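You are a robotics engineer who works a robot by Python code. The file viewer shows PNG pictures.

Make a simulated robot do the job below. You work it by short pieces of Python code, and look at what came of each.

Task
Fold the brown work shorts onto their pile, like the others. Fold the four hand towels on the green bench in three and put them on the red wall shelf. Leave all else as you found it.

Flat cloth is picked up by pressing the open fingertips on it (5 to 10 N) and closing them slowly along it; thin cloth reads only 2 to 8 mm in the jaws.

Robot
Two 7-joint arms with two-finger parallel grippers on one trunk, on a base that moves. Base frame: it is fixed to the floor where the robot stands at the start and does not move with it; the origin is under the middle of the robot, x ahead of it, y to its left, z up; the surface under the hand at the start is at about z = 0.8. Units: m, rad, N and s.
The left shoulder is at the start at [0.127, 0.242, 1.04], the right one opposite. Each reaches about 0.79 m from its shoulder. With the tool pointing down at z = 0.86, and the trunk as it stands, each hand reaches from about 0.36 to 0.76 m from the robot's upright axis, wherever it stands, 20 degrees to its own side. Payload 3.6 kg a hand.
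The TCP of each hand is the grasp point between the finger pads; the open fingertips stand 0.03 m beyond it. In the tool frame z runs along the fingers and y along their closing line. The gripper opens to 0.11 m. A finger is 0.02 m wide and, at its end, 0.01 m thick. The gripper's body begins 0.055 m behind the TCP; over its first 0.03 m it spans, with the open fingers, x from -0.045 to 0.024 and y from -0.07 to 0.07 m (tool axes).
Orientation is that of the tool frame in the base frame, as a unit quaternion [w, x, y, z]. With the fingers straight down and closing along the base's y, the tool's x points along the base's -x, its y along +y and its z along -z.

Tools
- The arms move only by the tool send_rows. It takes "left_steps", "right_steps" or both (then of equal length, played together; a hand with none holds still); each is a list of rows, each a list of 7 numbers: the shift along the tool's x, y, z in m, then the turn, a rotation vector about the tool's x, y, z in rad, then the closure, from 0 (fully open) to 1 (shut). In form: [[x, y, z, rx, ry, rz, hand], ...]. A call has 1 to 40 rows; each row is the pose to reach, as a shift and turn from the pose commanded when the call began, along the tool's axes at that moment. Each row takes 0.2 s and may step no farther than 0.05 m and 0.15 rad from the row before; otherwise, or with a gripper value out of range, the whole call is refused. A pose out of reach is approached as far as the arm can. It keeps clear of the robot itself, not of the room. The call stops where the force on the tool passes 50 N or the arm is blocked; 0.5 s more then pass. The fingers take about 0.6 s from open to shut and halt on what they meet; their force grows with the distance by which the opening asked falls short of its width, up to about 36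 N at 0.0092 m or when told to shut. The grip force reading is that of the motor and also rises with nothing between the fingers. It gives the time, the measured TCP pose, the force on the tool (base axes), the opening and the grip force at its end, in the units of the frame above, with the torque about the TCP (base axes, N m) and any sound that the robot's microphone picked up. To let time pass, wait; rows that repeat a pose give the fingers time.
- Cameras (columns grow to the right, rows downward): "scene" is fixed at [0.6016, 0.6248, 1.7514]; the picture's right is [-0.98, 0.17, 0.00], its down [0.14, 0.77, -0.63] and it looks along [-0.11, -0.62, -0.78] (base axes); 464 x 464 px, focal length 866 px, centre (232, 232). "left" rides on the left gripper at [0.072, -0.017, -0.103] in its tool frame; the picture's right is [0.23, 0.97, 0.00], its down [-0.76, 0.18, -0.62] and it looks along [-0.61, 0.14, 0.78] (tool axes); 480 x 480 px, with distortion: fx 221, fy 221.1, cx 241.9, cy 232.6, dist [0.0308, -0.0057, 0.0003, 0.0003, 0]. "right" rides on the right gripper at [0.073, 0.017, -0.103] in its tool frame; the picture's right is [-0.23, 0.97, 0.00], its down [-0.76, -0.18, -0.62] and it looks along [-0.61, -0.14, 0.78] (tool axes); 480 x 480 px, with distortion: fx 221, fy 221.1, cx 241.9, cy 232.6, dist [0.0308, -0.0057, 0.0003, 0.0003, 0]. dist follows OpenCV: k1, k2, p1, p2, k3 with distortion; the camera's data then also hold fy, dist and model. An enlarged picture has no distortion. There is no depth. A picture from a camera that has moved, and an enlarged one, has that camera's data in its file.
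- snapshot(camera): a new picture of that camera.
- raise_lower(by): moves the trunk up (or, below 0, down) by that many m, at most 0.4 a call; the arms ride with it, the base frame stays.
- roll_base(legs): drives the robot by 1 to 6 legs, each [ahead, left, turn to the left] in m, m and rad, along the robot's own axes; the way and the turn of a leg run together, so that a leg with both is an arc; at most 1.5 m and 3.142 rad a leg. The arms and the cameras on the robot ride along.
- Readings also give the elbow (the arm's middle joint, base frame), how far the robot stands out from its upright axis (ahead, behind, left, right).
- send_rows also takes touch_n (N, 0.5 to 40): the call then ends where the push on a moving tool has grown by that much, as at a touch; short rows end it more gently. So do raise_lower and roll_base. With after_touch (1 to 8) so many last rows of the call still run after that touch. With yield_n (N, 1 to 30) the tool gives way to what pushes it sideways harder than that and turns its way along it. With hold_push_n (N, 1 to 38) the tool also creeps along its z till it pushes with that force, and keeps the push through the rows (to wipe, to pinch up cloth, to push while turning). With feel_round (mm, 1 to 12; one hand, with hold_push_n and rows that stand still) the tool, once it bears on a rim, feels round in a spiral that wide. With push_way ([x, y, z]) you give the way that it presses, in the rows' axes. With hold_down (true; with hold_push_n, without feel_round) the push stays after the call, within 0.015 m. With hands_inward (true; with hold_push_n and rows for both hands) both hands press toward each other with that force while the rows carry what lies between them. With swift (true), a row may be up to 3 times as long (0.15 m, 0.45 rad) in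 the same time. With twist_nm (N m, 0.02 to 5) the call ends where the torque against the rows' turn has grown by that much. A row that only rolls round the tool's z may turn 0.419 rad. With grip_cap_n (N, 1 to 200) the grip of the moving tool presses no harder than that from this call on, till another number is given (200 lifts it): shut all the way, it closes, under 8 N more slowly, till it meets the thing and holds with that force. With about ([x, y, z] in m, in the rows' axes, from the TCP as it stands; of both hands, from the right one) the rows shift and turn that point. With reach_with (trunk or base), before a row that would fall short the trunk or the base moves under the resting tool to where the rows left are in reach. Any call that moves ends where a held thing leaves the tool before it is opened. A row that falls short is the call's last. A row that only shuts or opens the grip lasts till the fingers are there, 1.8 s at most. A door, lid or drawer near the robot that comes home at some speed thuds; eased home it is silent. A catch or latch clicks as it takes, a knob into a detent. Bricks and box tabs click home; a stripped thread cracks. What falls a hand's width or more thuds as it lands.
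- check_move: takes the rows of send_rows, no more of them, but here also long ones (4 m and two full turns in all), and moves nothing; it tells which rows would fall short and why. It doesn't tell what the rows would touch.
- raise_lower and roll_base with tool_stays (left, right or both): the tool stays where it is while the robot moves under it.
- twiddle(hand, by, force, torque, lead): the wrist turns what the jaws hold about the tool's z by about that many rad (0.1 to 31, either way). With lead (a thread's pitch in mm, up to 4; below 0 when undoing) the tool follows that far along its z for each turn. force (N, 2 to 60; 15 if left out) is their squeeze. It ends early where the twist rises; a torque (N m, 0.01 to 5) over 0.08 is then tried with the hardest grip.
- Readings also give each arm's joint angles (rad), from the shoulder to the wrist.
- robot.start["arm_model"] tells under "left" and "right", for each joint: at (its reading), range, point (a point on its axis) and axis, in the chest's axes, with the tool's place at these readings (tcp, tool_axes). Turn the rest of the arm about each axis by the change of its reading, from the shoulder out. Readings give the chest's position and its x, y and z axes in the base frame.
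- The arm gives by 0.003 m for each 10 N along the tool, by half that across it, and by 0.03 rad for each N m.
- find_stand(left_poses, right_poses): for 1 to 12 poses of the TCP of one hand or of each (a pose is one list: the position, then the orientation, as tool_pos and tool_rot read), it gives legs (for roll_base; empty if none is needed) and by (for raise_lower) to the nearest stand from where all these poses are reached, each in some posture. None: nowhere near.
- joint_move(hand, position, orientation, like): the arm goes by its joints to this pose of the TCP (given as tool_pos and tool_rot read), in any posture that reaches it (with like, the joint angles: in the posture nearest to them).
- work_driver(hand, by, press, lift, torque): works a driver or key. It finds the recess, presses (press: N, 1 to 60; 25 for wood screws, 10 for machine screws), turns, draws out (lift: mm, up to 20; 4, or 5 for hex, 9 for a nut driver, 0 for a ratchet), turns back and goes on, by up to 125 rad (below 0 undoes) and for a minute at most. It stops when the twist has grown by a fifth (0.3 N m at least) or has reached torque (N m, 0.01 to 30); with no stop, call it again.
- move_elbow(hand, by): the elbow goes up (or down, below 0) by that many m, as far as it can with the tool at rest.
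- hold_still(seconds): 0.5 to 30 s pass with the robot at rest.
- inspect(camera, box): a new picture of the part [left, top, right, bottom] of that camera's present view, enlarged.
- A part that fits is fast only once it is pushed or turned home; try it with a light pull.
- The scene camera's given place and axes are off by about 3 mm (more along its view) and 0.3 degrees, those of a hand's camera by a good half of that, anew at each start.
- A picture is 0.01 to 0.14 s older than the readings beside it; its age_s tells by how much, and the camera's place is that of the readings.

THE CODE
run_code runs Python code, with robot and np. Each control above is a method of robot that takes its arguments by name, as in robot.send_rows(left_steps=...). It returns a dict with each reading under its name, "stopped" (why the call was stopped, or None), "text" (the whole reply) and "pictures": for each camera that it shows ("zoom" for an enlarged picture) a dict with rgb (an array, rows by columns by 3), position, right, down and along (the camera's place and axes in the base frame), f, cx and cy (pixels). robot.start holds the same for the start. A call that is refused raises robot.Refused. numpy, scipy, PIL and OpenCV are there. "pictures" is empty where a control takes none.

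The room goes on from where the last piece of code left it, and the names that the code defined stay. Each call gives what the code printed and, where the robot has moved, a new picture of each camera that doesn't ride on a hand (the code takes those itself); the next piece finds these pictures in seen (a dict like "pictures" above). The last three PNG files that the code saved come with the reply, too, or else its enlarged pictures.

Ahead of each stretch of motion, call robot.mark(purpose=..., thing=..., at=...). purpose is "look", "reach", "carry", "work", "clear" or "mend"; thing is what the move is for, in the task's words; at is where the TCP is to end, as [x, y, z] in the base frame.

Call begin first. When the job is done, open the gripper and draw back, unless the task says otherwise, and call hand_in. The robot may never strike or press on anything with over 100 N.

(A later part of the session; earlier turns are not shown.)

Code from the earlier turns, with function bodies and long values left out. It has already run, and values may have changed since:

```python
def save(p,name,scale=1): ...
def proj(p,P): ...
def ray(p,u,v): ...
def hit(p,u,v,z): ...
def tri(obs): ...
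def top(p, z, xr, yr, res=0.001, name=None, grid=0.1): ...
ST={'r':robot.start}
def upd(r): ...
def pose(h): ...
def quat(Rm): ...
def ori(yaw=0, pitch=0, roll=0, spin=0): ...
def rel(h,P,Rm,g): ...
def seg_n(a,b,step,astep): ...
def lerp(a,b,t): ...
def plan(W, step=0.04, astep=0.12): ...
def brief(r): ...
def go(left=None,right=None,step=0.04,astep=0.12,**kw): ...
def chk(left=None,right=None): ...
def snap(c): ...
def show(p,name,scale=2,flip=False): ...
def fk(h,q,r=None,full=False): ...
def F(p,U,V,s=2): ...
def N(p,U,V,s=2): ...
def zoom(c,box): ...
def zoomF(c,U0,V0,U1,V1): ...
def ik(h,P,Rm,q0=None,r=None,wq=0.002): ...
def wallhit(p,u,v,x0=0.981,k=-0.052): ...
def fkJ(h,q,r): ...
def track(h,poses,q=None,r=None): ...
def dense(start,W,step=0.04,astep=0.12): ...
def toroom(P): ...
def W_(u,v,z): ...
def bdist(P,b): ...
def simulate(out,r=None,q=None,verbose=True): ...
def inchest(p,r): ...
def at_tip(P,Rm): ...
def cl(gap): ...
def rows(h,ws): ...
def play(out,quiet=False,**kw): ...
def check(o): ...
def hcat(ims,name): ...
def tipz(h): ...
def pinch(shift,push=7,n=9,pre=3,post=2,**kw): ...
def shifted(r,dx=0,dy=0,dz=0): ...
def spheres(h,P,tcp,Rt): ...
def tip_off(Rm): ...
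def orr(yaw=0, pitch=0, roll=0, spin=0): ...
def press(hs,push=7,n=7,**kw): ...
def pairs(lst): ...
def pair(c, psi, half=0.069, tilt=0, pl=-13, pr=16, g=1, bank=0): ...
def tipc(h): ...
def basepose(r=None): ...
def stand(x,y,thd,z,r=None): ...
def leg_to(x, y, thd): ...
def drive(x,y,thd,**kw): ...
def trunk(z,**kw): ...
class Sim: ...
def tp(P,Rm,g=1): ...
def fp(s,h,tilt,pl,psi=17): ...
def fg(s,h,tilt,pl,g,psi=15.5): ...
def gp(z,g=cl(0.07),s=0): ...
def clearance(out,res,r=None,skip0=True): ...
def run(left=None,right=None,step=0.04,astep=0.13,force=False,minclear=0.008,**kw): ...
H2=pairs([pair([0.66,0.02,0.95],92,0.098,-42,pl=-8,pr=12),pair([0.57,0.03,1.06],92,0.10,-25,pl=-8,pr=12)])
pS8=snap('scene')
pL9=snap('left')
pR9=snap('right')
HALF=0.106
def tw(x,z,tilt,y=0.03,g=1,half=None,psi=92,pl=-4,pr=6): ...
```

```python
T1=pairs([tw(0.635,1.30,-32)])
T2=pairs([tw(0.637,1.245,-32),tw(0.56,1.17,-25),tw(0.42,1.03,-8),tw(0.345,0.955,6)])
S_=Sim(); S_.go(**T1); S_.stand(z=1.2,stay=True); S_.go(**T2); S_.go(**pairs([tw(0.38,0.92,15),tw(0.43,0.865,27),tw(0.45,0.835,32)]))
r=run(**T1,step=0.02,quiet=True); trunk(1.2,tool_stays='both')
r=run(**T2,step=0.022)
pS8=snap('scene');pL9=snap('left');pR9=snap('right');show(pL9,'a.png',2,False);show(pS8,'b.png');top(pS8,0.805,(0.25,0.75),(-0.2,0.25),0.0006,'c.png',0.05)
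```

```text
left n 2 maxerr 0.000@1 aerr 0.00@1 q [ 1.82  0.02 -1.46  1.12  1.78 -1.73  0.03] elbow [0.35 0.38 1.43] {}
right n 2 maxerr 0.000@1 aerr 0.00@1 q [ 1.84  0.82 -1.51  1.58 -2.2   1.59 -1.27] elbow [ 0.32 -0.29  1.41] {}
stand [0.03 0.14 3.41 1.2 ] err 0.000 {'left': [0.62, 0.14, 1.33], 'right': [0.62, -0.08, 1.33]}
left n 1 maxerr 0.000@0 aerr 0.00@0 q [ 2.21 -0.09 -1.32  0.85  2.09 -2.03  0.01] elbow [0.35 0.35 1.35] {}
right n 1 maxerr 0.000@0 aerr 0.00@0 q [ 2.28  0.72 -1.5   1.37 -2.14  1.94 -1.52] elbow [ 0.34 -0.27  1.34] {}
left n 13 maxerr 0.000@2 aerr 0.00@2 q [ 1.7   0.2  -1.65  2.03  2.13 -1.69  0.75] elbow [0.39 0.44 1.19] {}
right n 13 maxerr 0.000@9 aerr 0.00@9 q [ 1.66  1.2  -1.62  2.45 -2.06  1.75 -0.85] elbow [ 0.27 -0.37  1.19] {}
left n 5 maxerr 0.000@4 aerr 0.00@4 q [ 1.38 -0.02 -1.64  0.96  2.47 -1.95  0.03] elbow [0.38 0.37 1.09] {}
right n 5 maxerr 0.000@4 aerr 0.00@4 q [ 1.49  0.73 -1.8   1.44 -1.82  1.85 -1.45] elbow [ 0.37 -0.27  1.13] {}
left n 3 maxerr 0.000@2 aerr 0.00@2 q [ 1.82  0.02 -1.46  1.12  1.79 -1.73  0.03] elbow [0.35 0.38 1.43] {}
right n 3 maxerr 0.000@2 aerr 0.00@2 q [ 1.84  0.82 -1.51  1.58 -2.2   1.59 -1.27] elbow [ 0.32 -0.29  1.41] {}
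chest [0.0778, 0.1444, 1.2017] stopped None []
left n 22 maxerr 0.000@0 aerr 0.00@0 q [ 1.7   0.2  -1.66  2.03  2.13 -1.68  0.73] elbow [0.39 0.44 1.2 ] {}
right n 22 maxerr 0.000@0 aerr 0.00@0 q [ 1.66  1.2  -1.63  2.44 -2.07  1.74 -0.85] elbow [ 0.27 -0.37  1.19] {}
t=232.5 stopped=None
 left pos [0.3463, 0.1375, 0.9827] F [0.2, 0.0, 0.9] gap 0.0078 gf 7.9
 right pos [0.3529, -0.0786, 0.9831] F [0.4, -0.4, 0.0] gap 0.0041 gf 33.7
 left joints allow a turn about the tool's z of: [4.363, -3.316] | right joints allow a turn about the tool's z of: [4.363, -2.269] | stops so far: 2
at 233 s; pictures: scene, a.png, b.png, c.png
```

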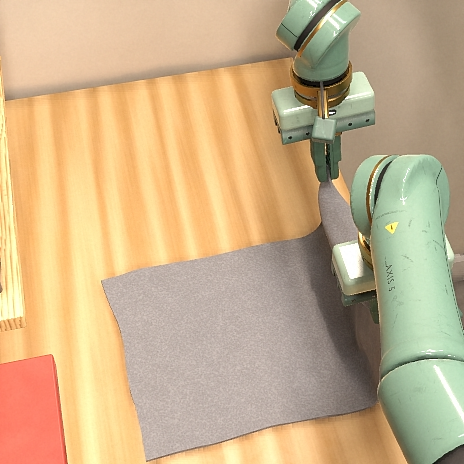

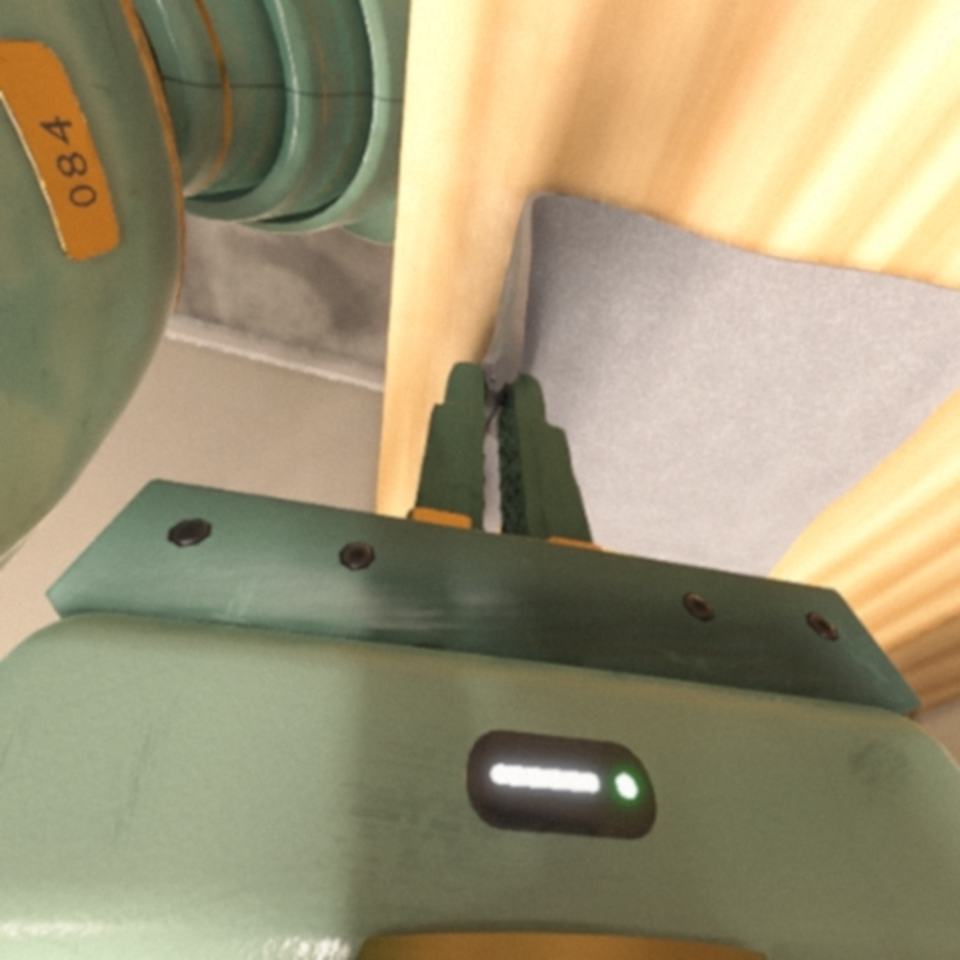

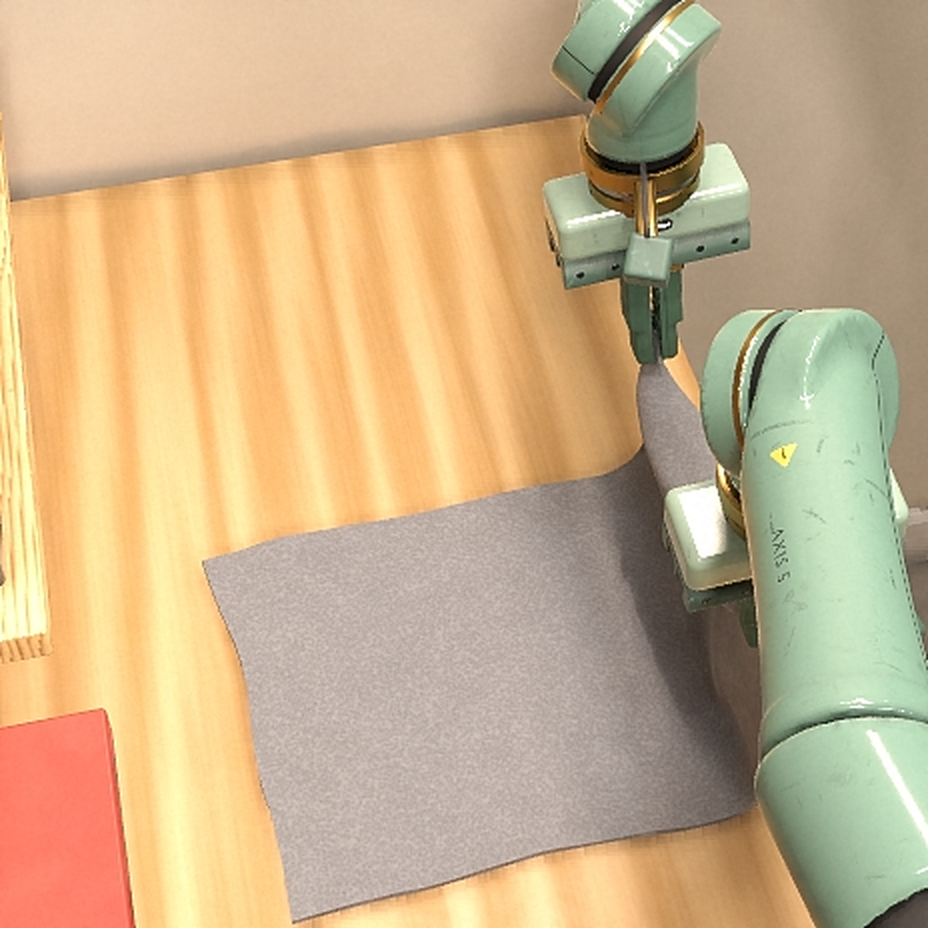

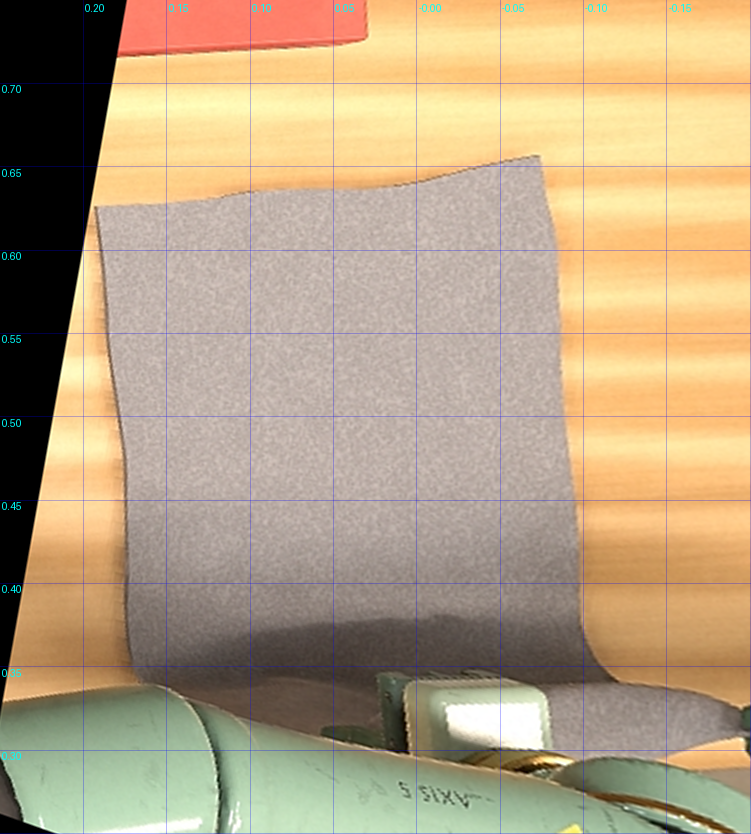

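```python
robot.mark(purpose='work',thing='grey hand towel, fold the first third',at=[0.45,0.145,0.855])
T3=pairs([tw(0.375,0.925,15,0.033,psi=93),tw(0.42,0.87,27,0.037,psi=94),tw(0.44,0.83,33,0.04,psi=95)])
r=run(**T3,step=0.018,quiet=True)
robot.mark(purpose='clear',thing='grey hand towel',at=[0.55,0.16,0.93])
T4=pairs([tw(0.443,0.829,33,0.04,0.82,psi=95),tw(0.465,0.832,30,0.042,0.68,psi=95),tw(0.49,0.845,22,0.044,0.6,psi=95),tw(0.585,0.885,6,0.052,cl(0.046),psi=95,half=0.113)])
r=run(**T4,step=0.022)
pS8=snap('scene');pL9=snap('left');pR9=snap('right');show(pL9,'a.png',2,False);show(pR9,'b.png');top(pS8,0.808,(0.25,0.75),(-0.2,0.25),0.0006,'c.png',0.05)
```

```text
left n 11 maxerr 0.000@10 aerr 0.00@10 q [ 1.36  0.05 -1.65  1.07  2.45 -1.88  0.07] elbow [0.38 0.39 1.09] {}
right n 11 maxerr 0.000@10 aerr 0.00@10 q [ 1.46  0.68 -1.8   1.41 -1.84  1.87 -1.49] elbow [ 0.37 -0.25  1.13] {}
left n 9 maxerr 0.000@0 aerr 0.00@0 q [ 1.53  0.02 -1.6   0.94  2.11 -1.74 -0.09] elbow [0.39 0.38 1.14] {}
right n 9 maxerr 0.000@0 aerr 0.00@0 q [ 1.58  0.64 -1.68  1.27 -1.97  1.67 -1.48] elbow [ 0.39 -0.24  1.16] {}
t=238.7 stopped=None
 left pos [0.5784, 0.1668, 0.9139] F [-0.6, 0.2, 0.7] gap 0.0439 gf 0.1
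 right pos [0.5994, -0.0626, 0.9137] F [0.3, -0.5, 0.0] gap 0.0439 gf 0.1
 left joints allow a turn about the tool's z of: [2.967, -3.491] | right joints allow a turn about the tool's z of: [4.887, -1.571] | stops so far: 2
at 239 s; pictures: scene, a.png, b.png, c.png
```

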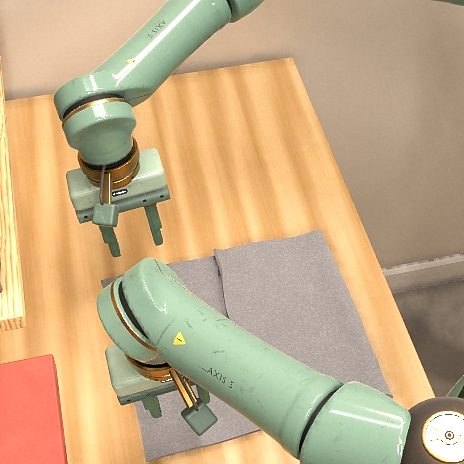

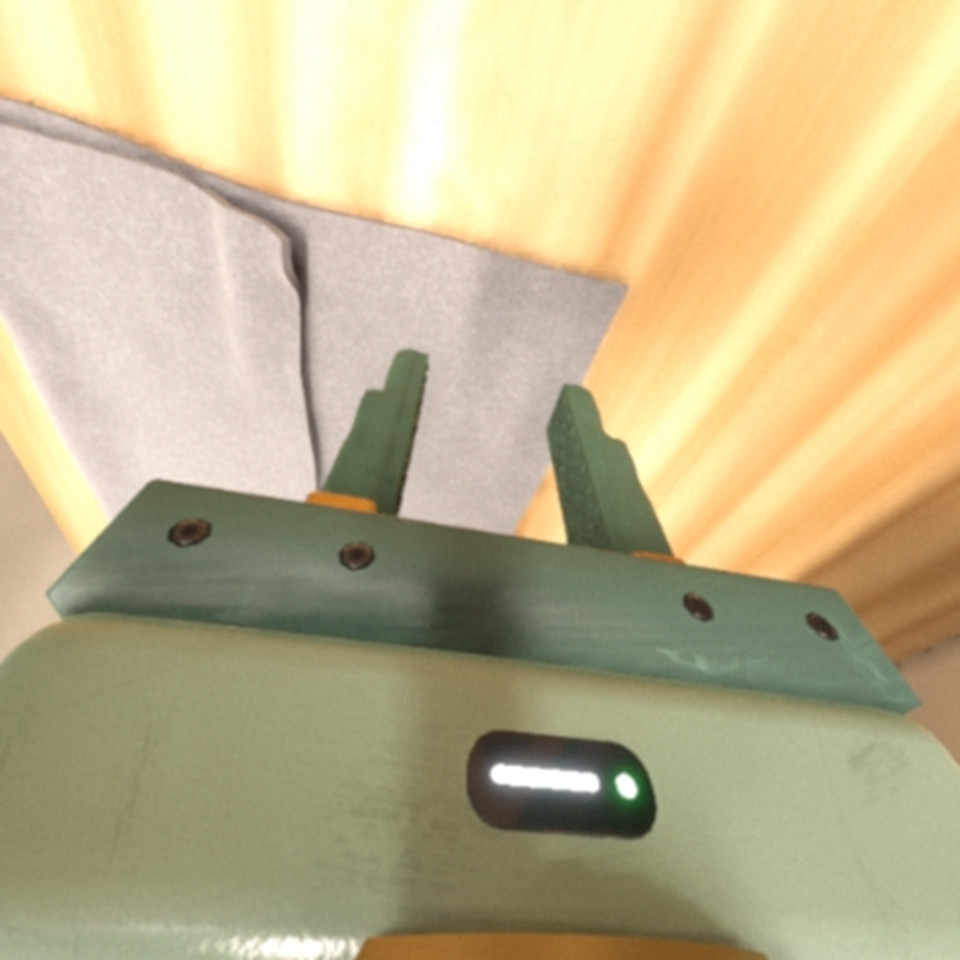

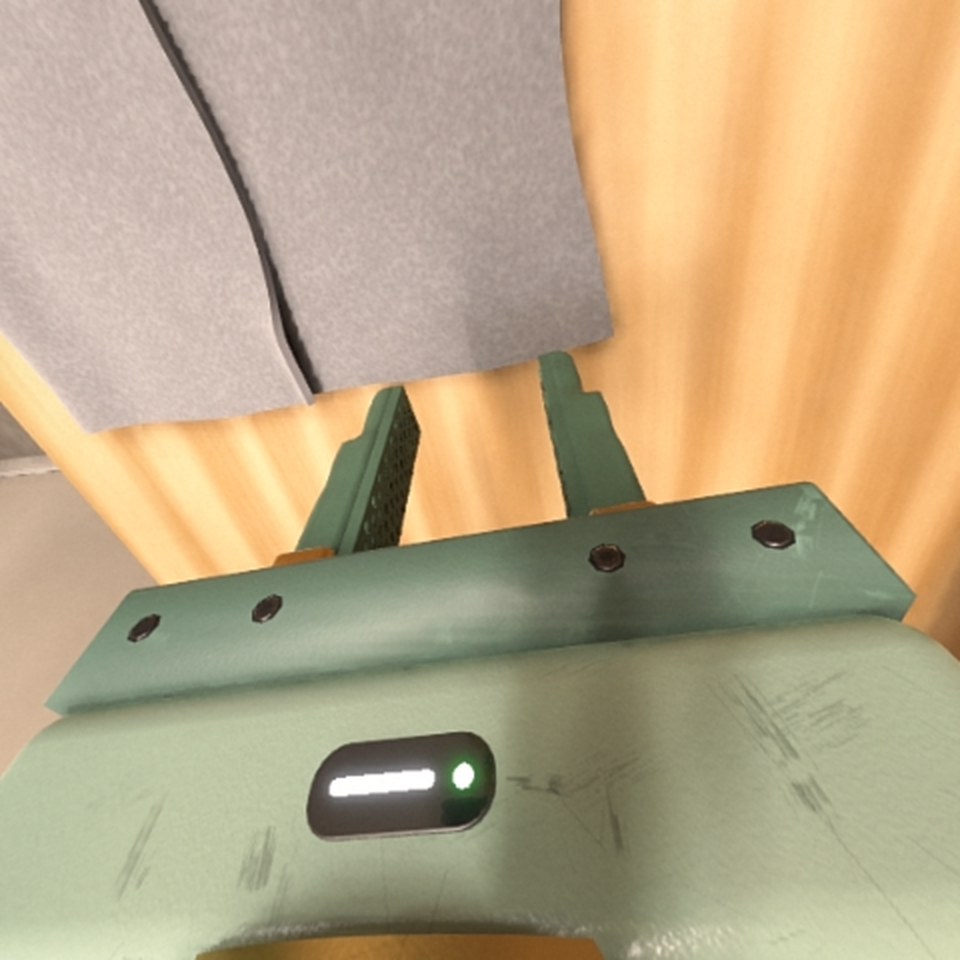

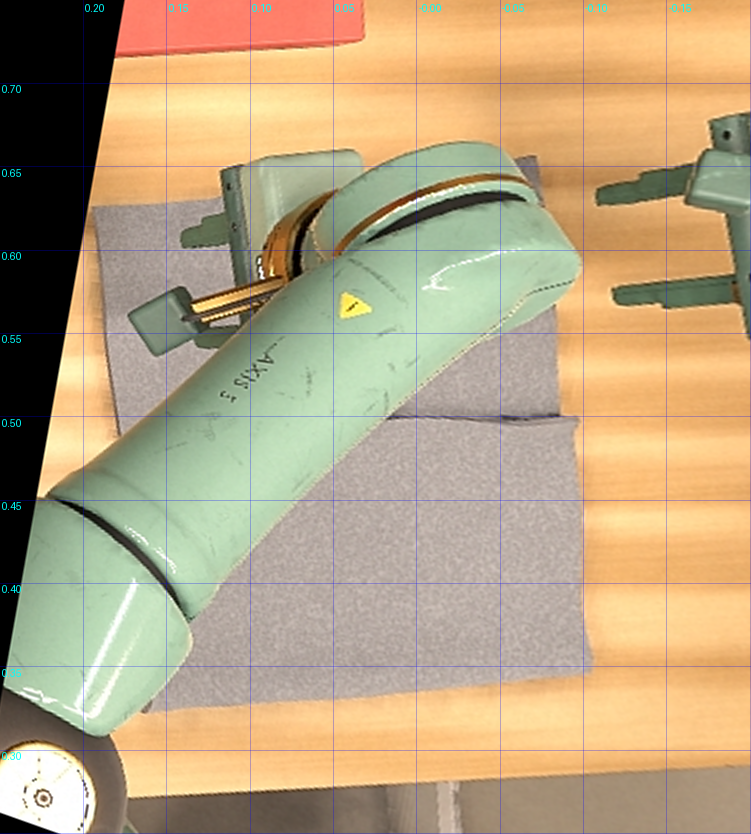

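```python
robot.mark(purpose='reach',thing='grey hand towel, far edge',at=[0.61,0.172,0.835])
OLg=orr(95,-4,5,180); ORg=orr(97,6,5,180); g=cl(0.046)
r=run(left=[tp([0.609,0.170,0.85],OLg,g),tp([0.610,0.170,0.813],OLg,g)],right=[tp([0.634,-0.055,0.85],ORg,g),tp([0.635,-0.055,0.815],ORg,g)],step=0.03,quiet=True)
robot.mark(purpose='work',thing='grey hand towel, fold the last third',at=[0.37,0.15,0.86])
r=press(['left','right'],7,5,quiet=True); print(tipc('left'),tipc('right'),r['left_ft_torque'],r['right_ft_torque'])
r=pinch({'left':[-0.013,-0.001,0],'right':[-0.013,-0.001,0]},push=7,pre=1,n=8); print(tipc('left'),tipc('right'))
pL9=snap('left');pR9=snap('right');show(pL9,'a.png',2,False);show(pR9,'b.png',2,False)
```

```text
left n 4 maxerr 0.001@3 aerr 0.00@3 q [ 1.4  -0.3  -1.54  0.19  1.98 -1.61 -0.57] elbow [0.37 0.28 1.11] {}
right n 4 maxerr 0.000@1 aerr 0.00@1 q [ 1.46  0.43 -1.68  0.85 -1.93  1.55 -1.68] elbow [ 0.4  -0.18  1.12] {'wood': (0.041, 'wrist', 1)}
[0.60820009 0.17063076 0.80848237] [ 0.63315352 -0.05460868  0.8068859 ] [0.02, -0.01, -0.02] [0.07, 0.05, 0.01]
t=243.8 stopped=None
 left pos [0.5973, 0.1706, 0.8358] F [1.8, -0.2, 6.0] gap 0.0075 gf 6.4
 right pos [0.6234, -0.0581, 0.8355] F [1.6, -1.2, 8.0] gap 0.0078 gf 9.8
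 left_mean force: [1.92, -0.22, 6.76] | right_mean force: [2.02, -0.5, 6.34] | left joints allow a turn about the tool's z of: [2.618, -3.491] | right joints allow a turn about the tool's z of: [4.887, -1.396] | stops so far: 2
[0.59494782 0.16828385 0.80598217] [ 0.62052956 -0.05529351  0.80576981]
at 244 s; pictures: scene, a.png, b.png
```

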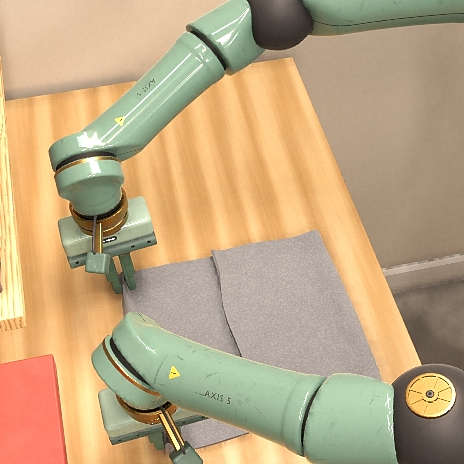

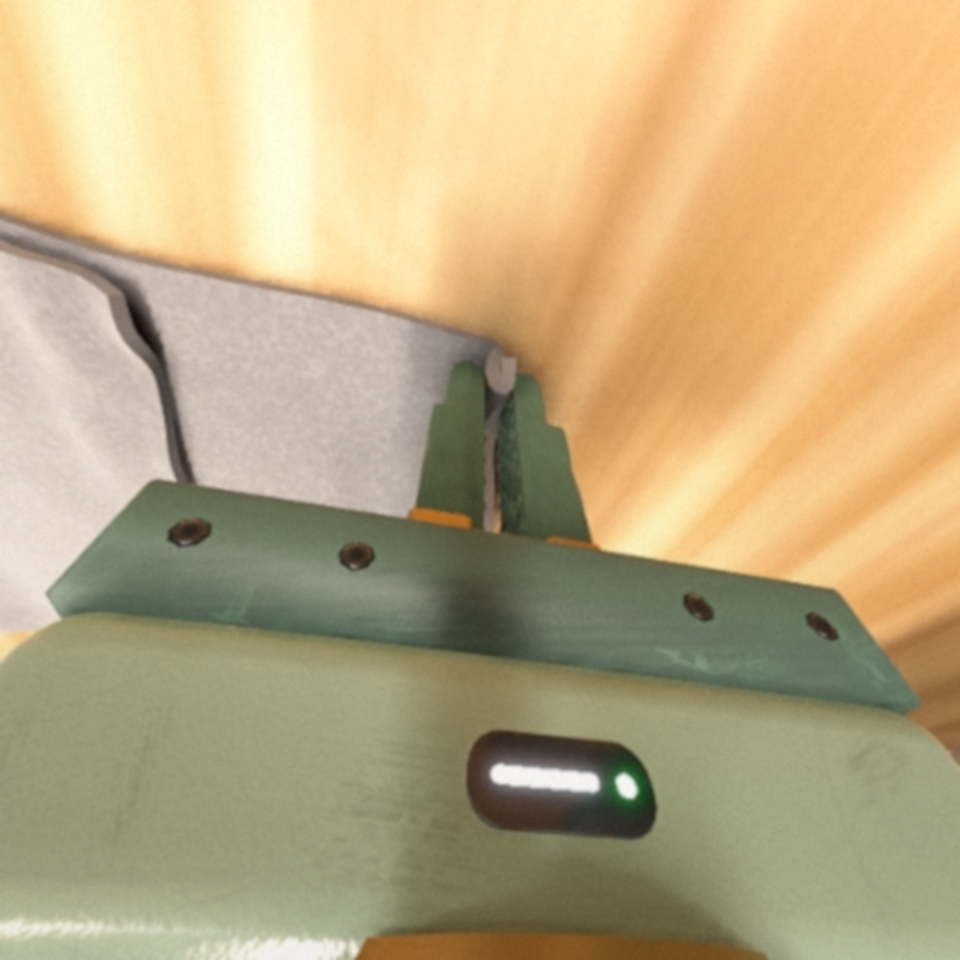

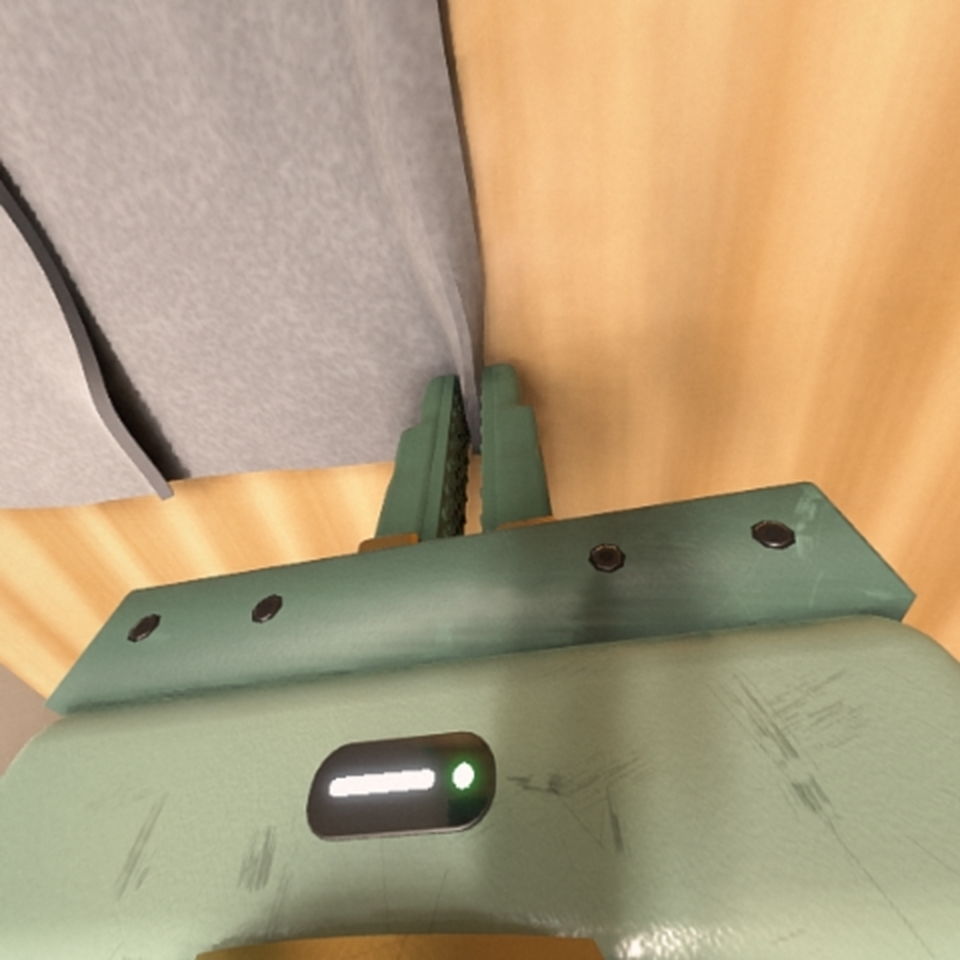

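```python
HALF=np.linalg.norm((tipc('left')-tipc('right'))[:2])/2-0.001; print(HALF)
def yc(x): return 0.0565+(x-0.608)*0.085
r=run(**pairs([tw(0.598,0.838,3,yc(0.598),psi=96),tw(0.565,0.882,-8,yc(0.565),psi=96),tw(0.535,0.897,-15,yc(0.535),psi=96)]),step=0.018,quiet=True)
b,_=basepose(); drive(b[0]-0.085,b[1]-0.007,np.degrees(b[2]))
r=run(**pairs([tw(0.41,0.868,-28,yc(0.41),psi=95.5),tw(0.385,0.834,-35,yc(0.385),psi=95.5)]),step=0.018,quiet=True)
pL9=snap('left');pR9=snap('right');show(pL9,'a.png',2,False);show(pR9,'b.png');pS8=snap('scene');top(pS8,0.812,(0.25,0.6),(-0.2,0.25),0.0006,'c.png',0.05)
```

```text
0.1115180654419556
left n 9 maxerr 0.000@0 aerr 0.00@0 q [ 1.69  0.2  -1.84  1.66  1.68 -1.46  0.43] elbow [0.39 0.44 1.19] {}
right n 9 maxerr 0.000@2 aerr 0.00@2 q [ 1.54  0.95 -1.65  1.92 -2.29  1.38 -0.99] elbow [ 0.33 -0.32  1.16] {}
base [-0.058  0.134] 3.6 z 1.2007 stopped None []
left n 7 maxerr 0.000@1 aerr 0.00@3 q [ 1.57  0.1  -2.08  1.95  1.13 -1.67  1.09] elbow [0.3  0.41 1.14] {}
right n 7 maxerr 0.027@6 aerr 0.13@6 q [ 1.32  1.19 -1.75  2.2  -2.74  1.05 -0.62] elbow [ 0.18 -0.37  1.14] {}
model says short; right hand would fall short: row 6, 7 (row 6: joint 5 at its end (1 is at the shoulder); short by 0.014 m and 0.035 rad; another posture of the arm reaches the last pose; with reach_with the robot looks for a place from which the rows are in reach)
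Traceback (most recent call last):
  File "code76", line 6, in <module>
    r=run(**pairs([tw(0.41,0.868,-28,yc(0.41),psi=95.5),tw(0.385,0.834,-35,yc(0.385),psi=95.5)]),step=0.018,quiet=True)
  File "code65", line 25, in run
    if 'every row' not in c: raise RuntimeError('falls short')
                             ^^^^^^^^^^^^^^^^^^^^^^^^^^^^^^^^^
RuntimeError: falls short
at 248 s; pictures: scene
```

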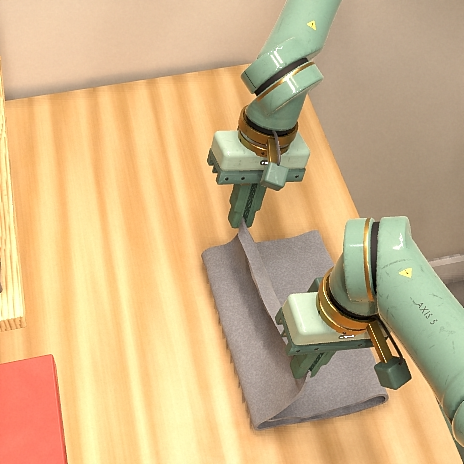

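```python
r=run(**pairs([tw(0.41,0.868,-20,yc(0.41),psi=95.5),tw(0.385,0.834,-24,yc(0.385),psi=95.5)]),step=0.018,quiet=True)
pL9=snap('left');pR9=snap('right');show(pL9,'a.png',2,False);show(pR9,'b.png');pS8=snap('scene');top(pS8,0.812,(0.25,0.6),(-0.2,0.25),0.0006,'c.png',0.05)
```

```text
left n 6 maxerr 0.000@1 aerr 0.00@2 q [ 1.58  0.15 -2.    1.89  1.3  -1.51  0.85] elbow [0.3  0.42 1.15] {}
right n 6 maxerr 0.000@2 aerr 0.00@2 q [ 1.31  1.09 -1.73  2.2  -2.76  1.22 -0.61] elbow [ 0.2  -0.36  1.13] {}
at 252 s; pictures: scene, a.png, b.png, c.png
```

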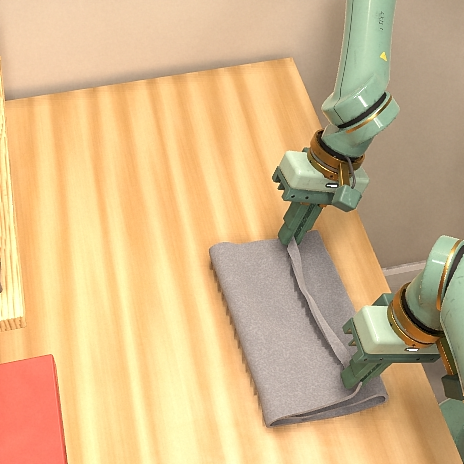

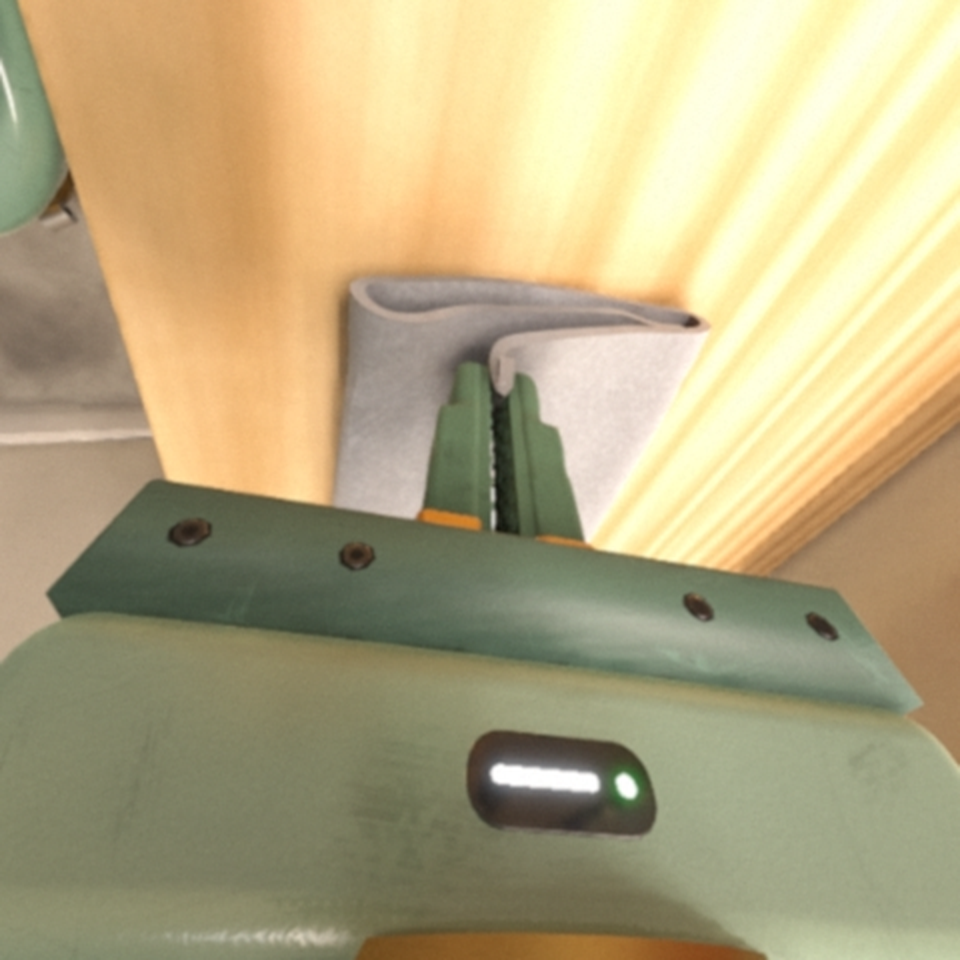

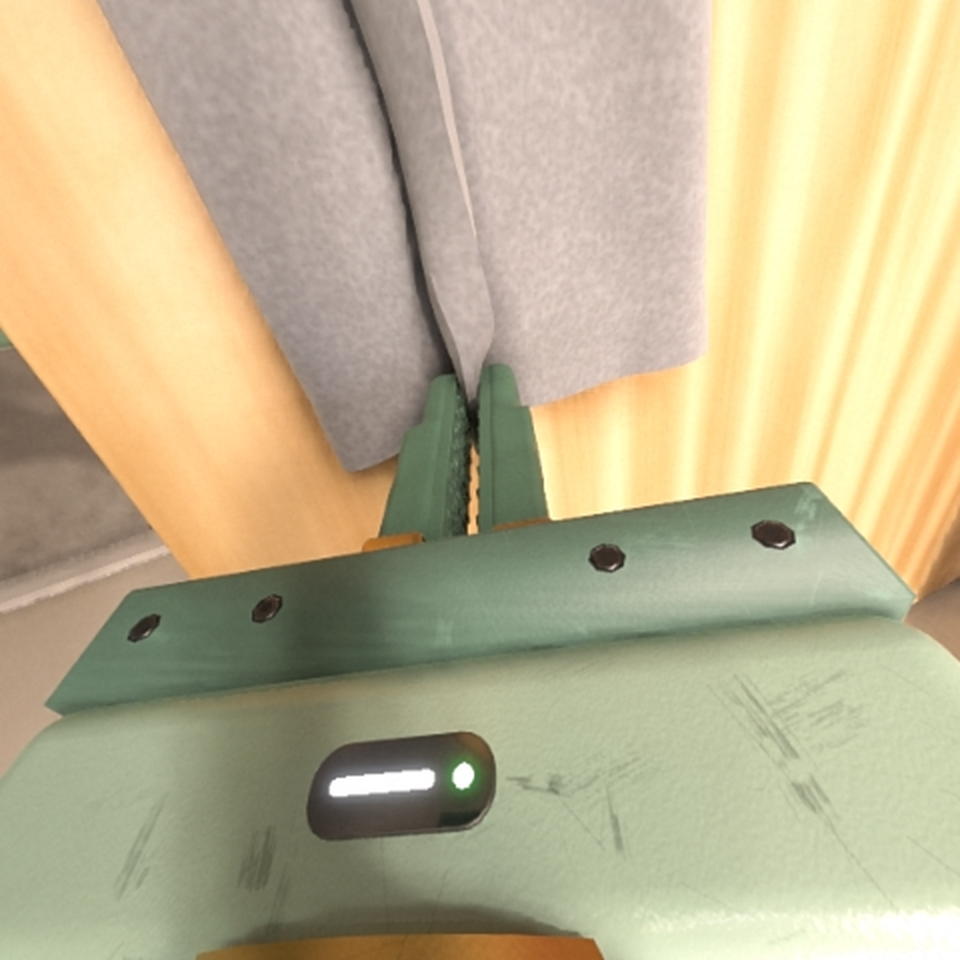

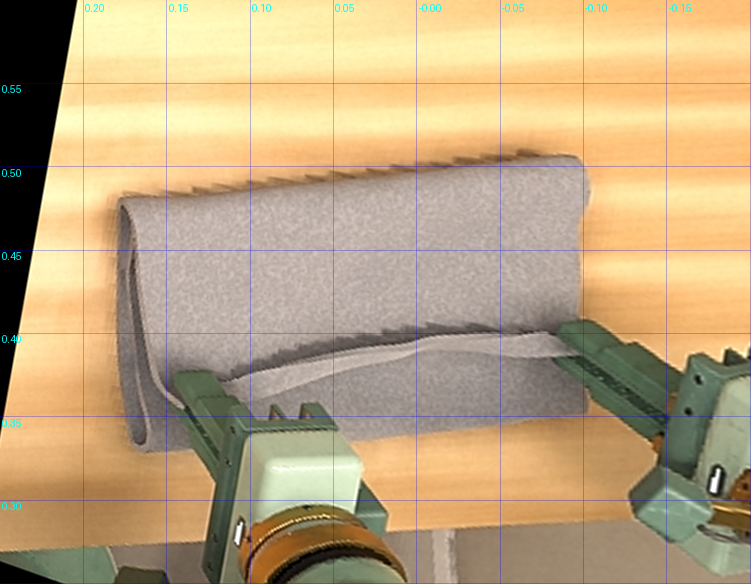

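```python
robot.mark(purpose='clear',thing='grey hand towel',at=[0.35,0.14,0.90])
r=run(**pairs([tw(0.381,0.834,-23,yc(0.38),0.82,psi=95.5),tw(0.36,0.838,-18,yc(0.36),0.68,psi=95.5),tw(0.34,0.848,-13,yc(0.34),0.6,psi=95.5),tw(0.352,0.885,-10,yc(0.35),cl(0.062),psi=95.5,half=0.105)]),step=0.018,quiet=True)
pL9=snap('left');pR9=snap('right');show(pL9,'a.png',2,False);show(pR9,'b.png');pS8=snap('scene');top(pS8,0.812,(0.25,0.6),(-0.2,0.25),0.0006,'c.png',0.05)
```

```text
left n 8 maxerr 0.000@3 aerr 0.00@3 q [ 1.68  0.18 -1.87  1.91  1.69 -1.51  0.7 ] elbow [0.31 0.43 1.18] {}
right n 8 maxerr 0.000@2 aerr 0.00@2 q [ 1.48  1.09 -1.68  2.24 -2.39  1.46 -0.82] elbow [ 0.21 -0.35  1.16] {}
at 255 s; pictures: scene, a.png, b.png, c.png
```

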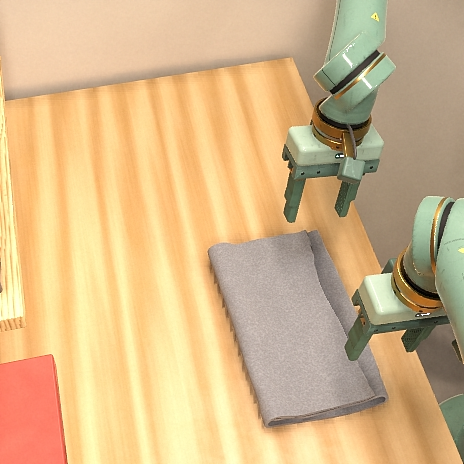

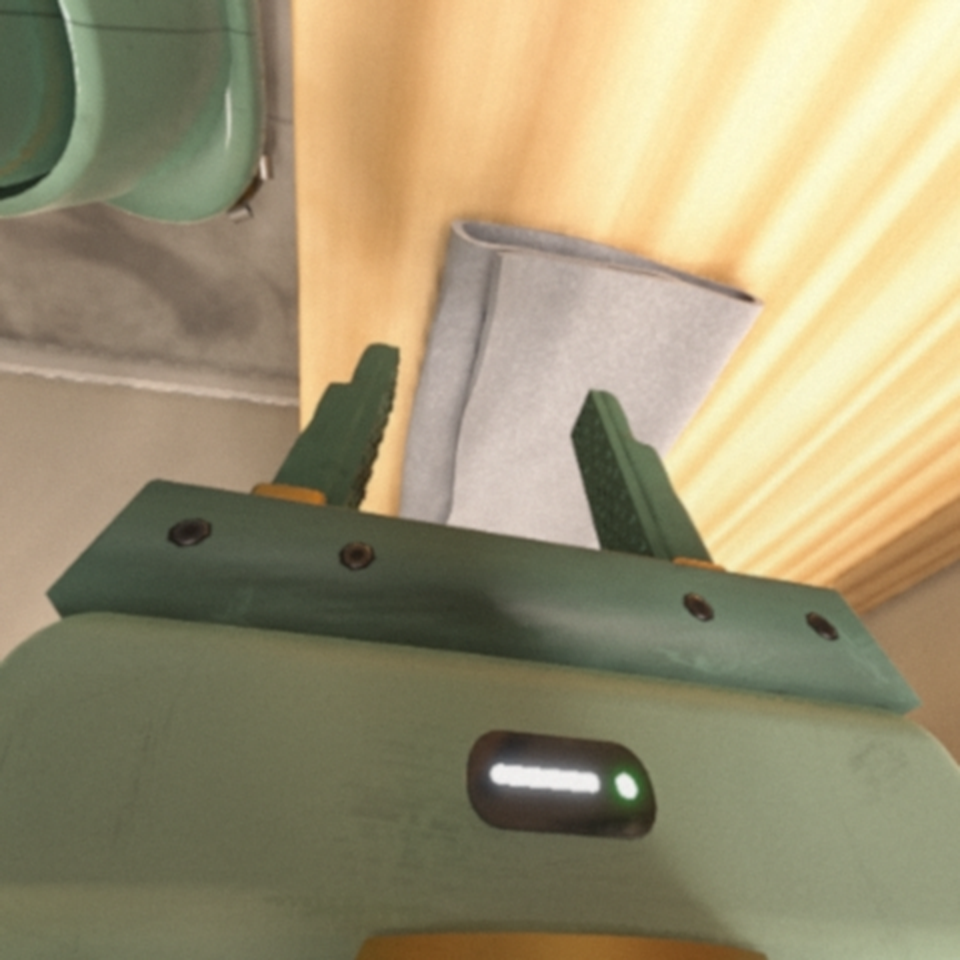

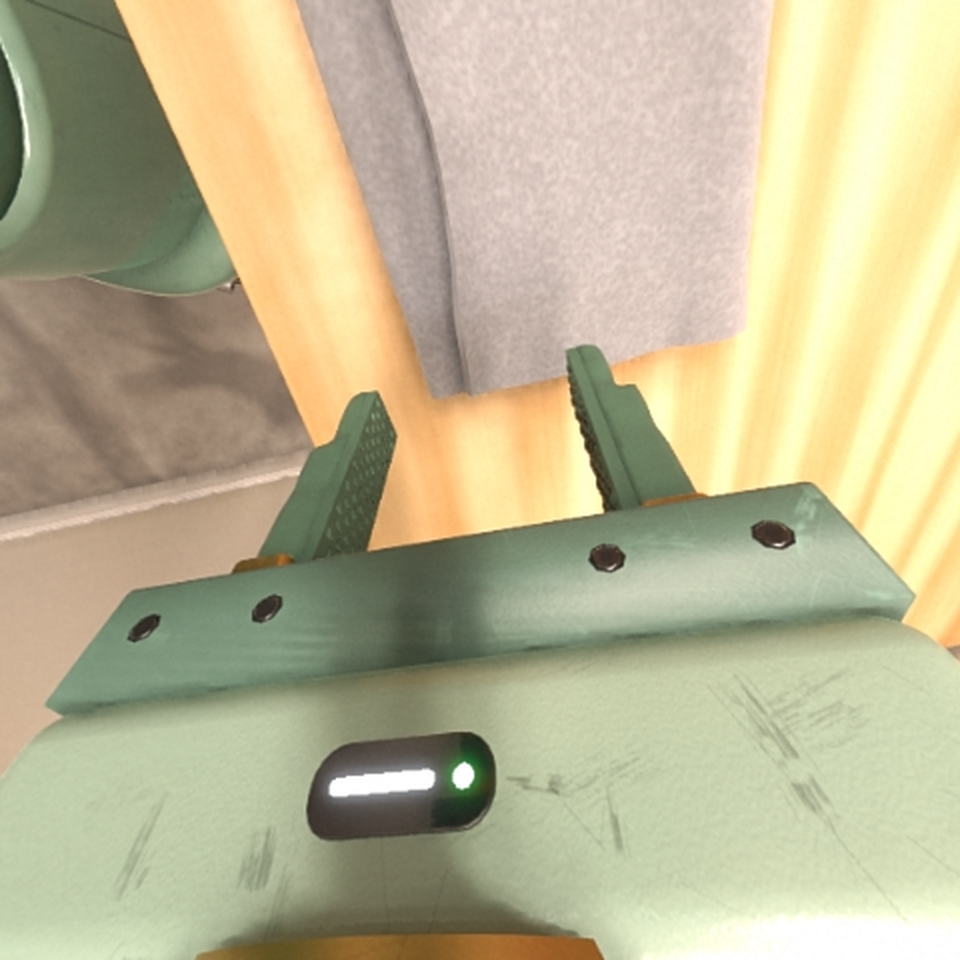

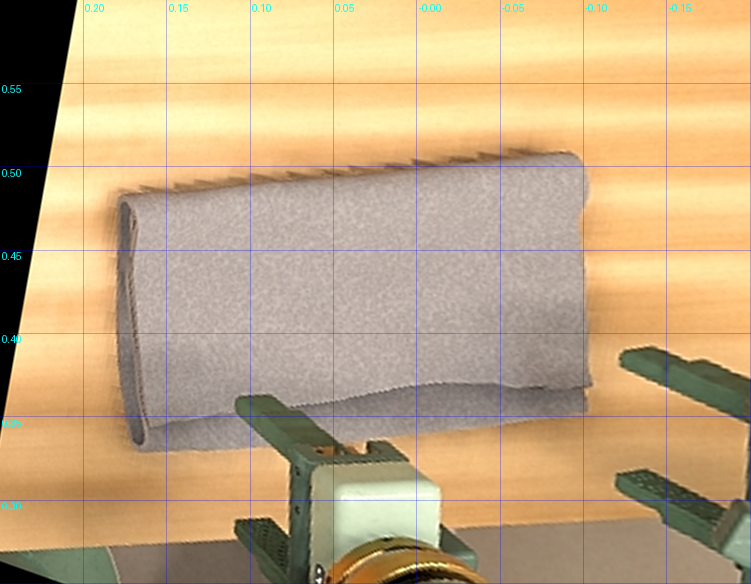

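```python
robot.mark(purpose='reach',thing='folded grey hand towel',at=[0.355,0.135,0.84])
OLg=orr(95,-4,-10,180); ORg=orr(95,6,-10,180); g=cl(0.064)
r=run(left=[tp([0.358,0.139,0.823],OLg,g)],right=[tp([0.376,-0.068,0.825],ORg,g)],step=0.03,quiet=True)
robot.mark(purpose='work',thing='folded grey hand towel, pinch the near side',at=[0.37,0.14,0.84])
r=press(['left','right'],7,6,quiet=True); print(tipc('left'),tipc('right'),r['left_ft_torque'],r['right_ft_torque'])
r=pinch({'left':[0.016,0.001,0],'right':[0.016,0.001,0]},push=7,pre=1,n=8); print(tipc('left'),tipc('right'))
pL9=snap('left');pR9=snap('right');show(pL9,'a.png',2,False);show(pR9,'b.png',2,False)
```

```text
left n 3 maxerr 0.000@2 aerr 0.00@0 q [ 1.54  0.17 -1.91  1.77  1.54 -1.43  0.6 ] elbow [0.3  0.42 1.14] {}
right n 3 maxerr 0.000@0 aerr 0.00@0 q [ 1.35  1.02 -1.7   2.1  -2.46  1.34 -0.79] elbow [ 0.22 -0.34  1.13] {}
 arms (0.058, 'box', 'cam', 2)
[0.35981458 0.13798648 0.81103025] [ 0.37865919 -0.06680616  0.81340304] [0.07, 0.03, -0.01] [0.0, 0.13, 0.03]
t=260.6 stopped=None
 left pos [0.3703, 0.14, 0.8388] F [-2.2, -1.0, 6.5] gap 0.0105 gf 34.0
 right pos [0.3887, -0.0681, 0.8431] F [-1.5, 1.0, 6.5] gap 0.0116 gf 36.2
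 left_mean force: [-2.21, -0.84, 6.53] | right_mean force: [-1.97, 0.92, 7.01] | left joints allow a turn about the tool's z of: [3.491, -2.443] | right joints allow a turn about the tool's z of: [4.189, -2.618] | stops so far: 2
[0.37560731 0.13825546 0.80932477] [ 0.39369682 -0.06465682  0.81372014]
at 261 s; pictures: scene, a.png, b.png
```

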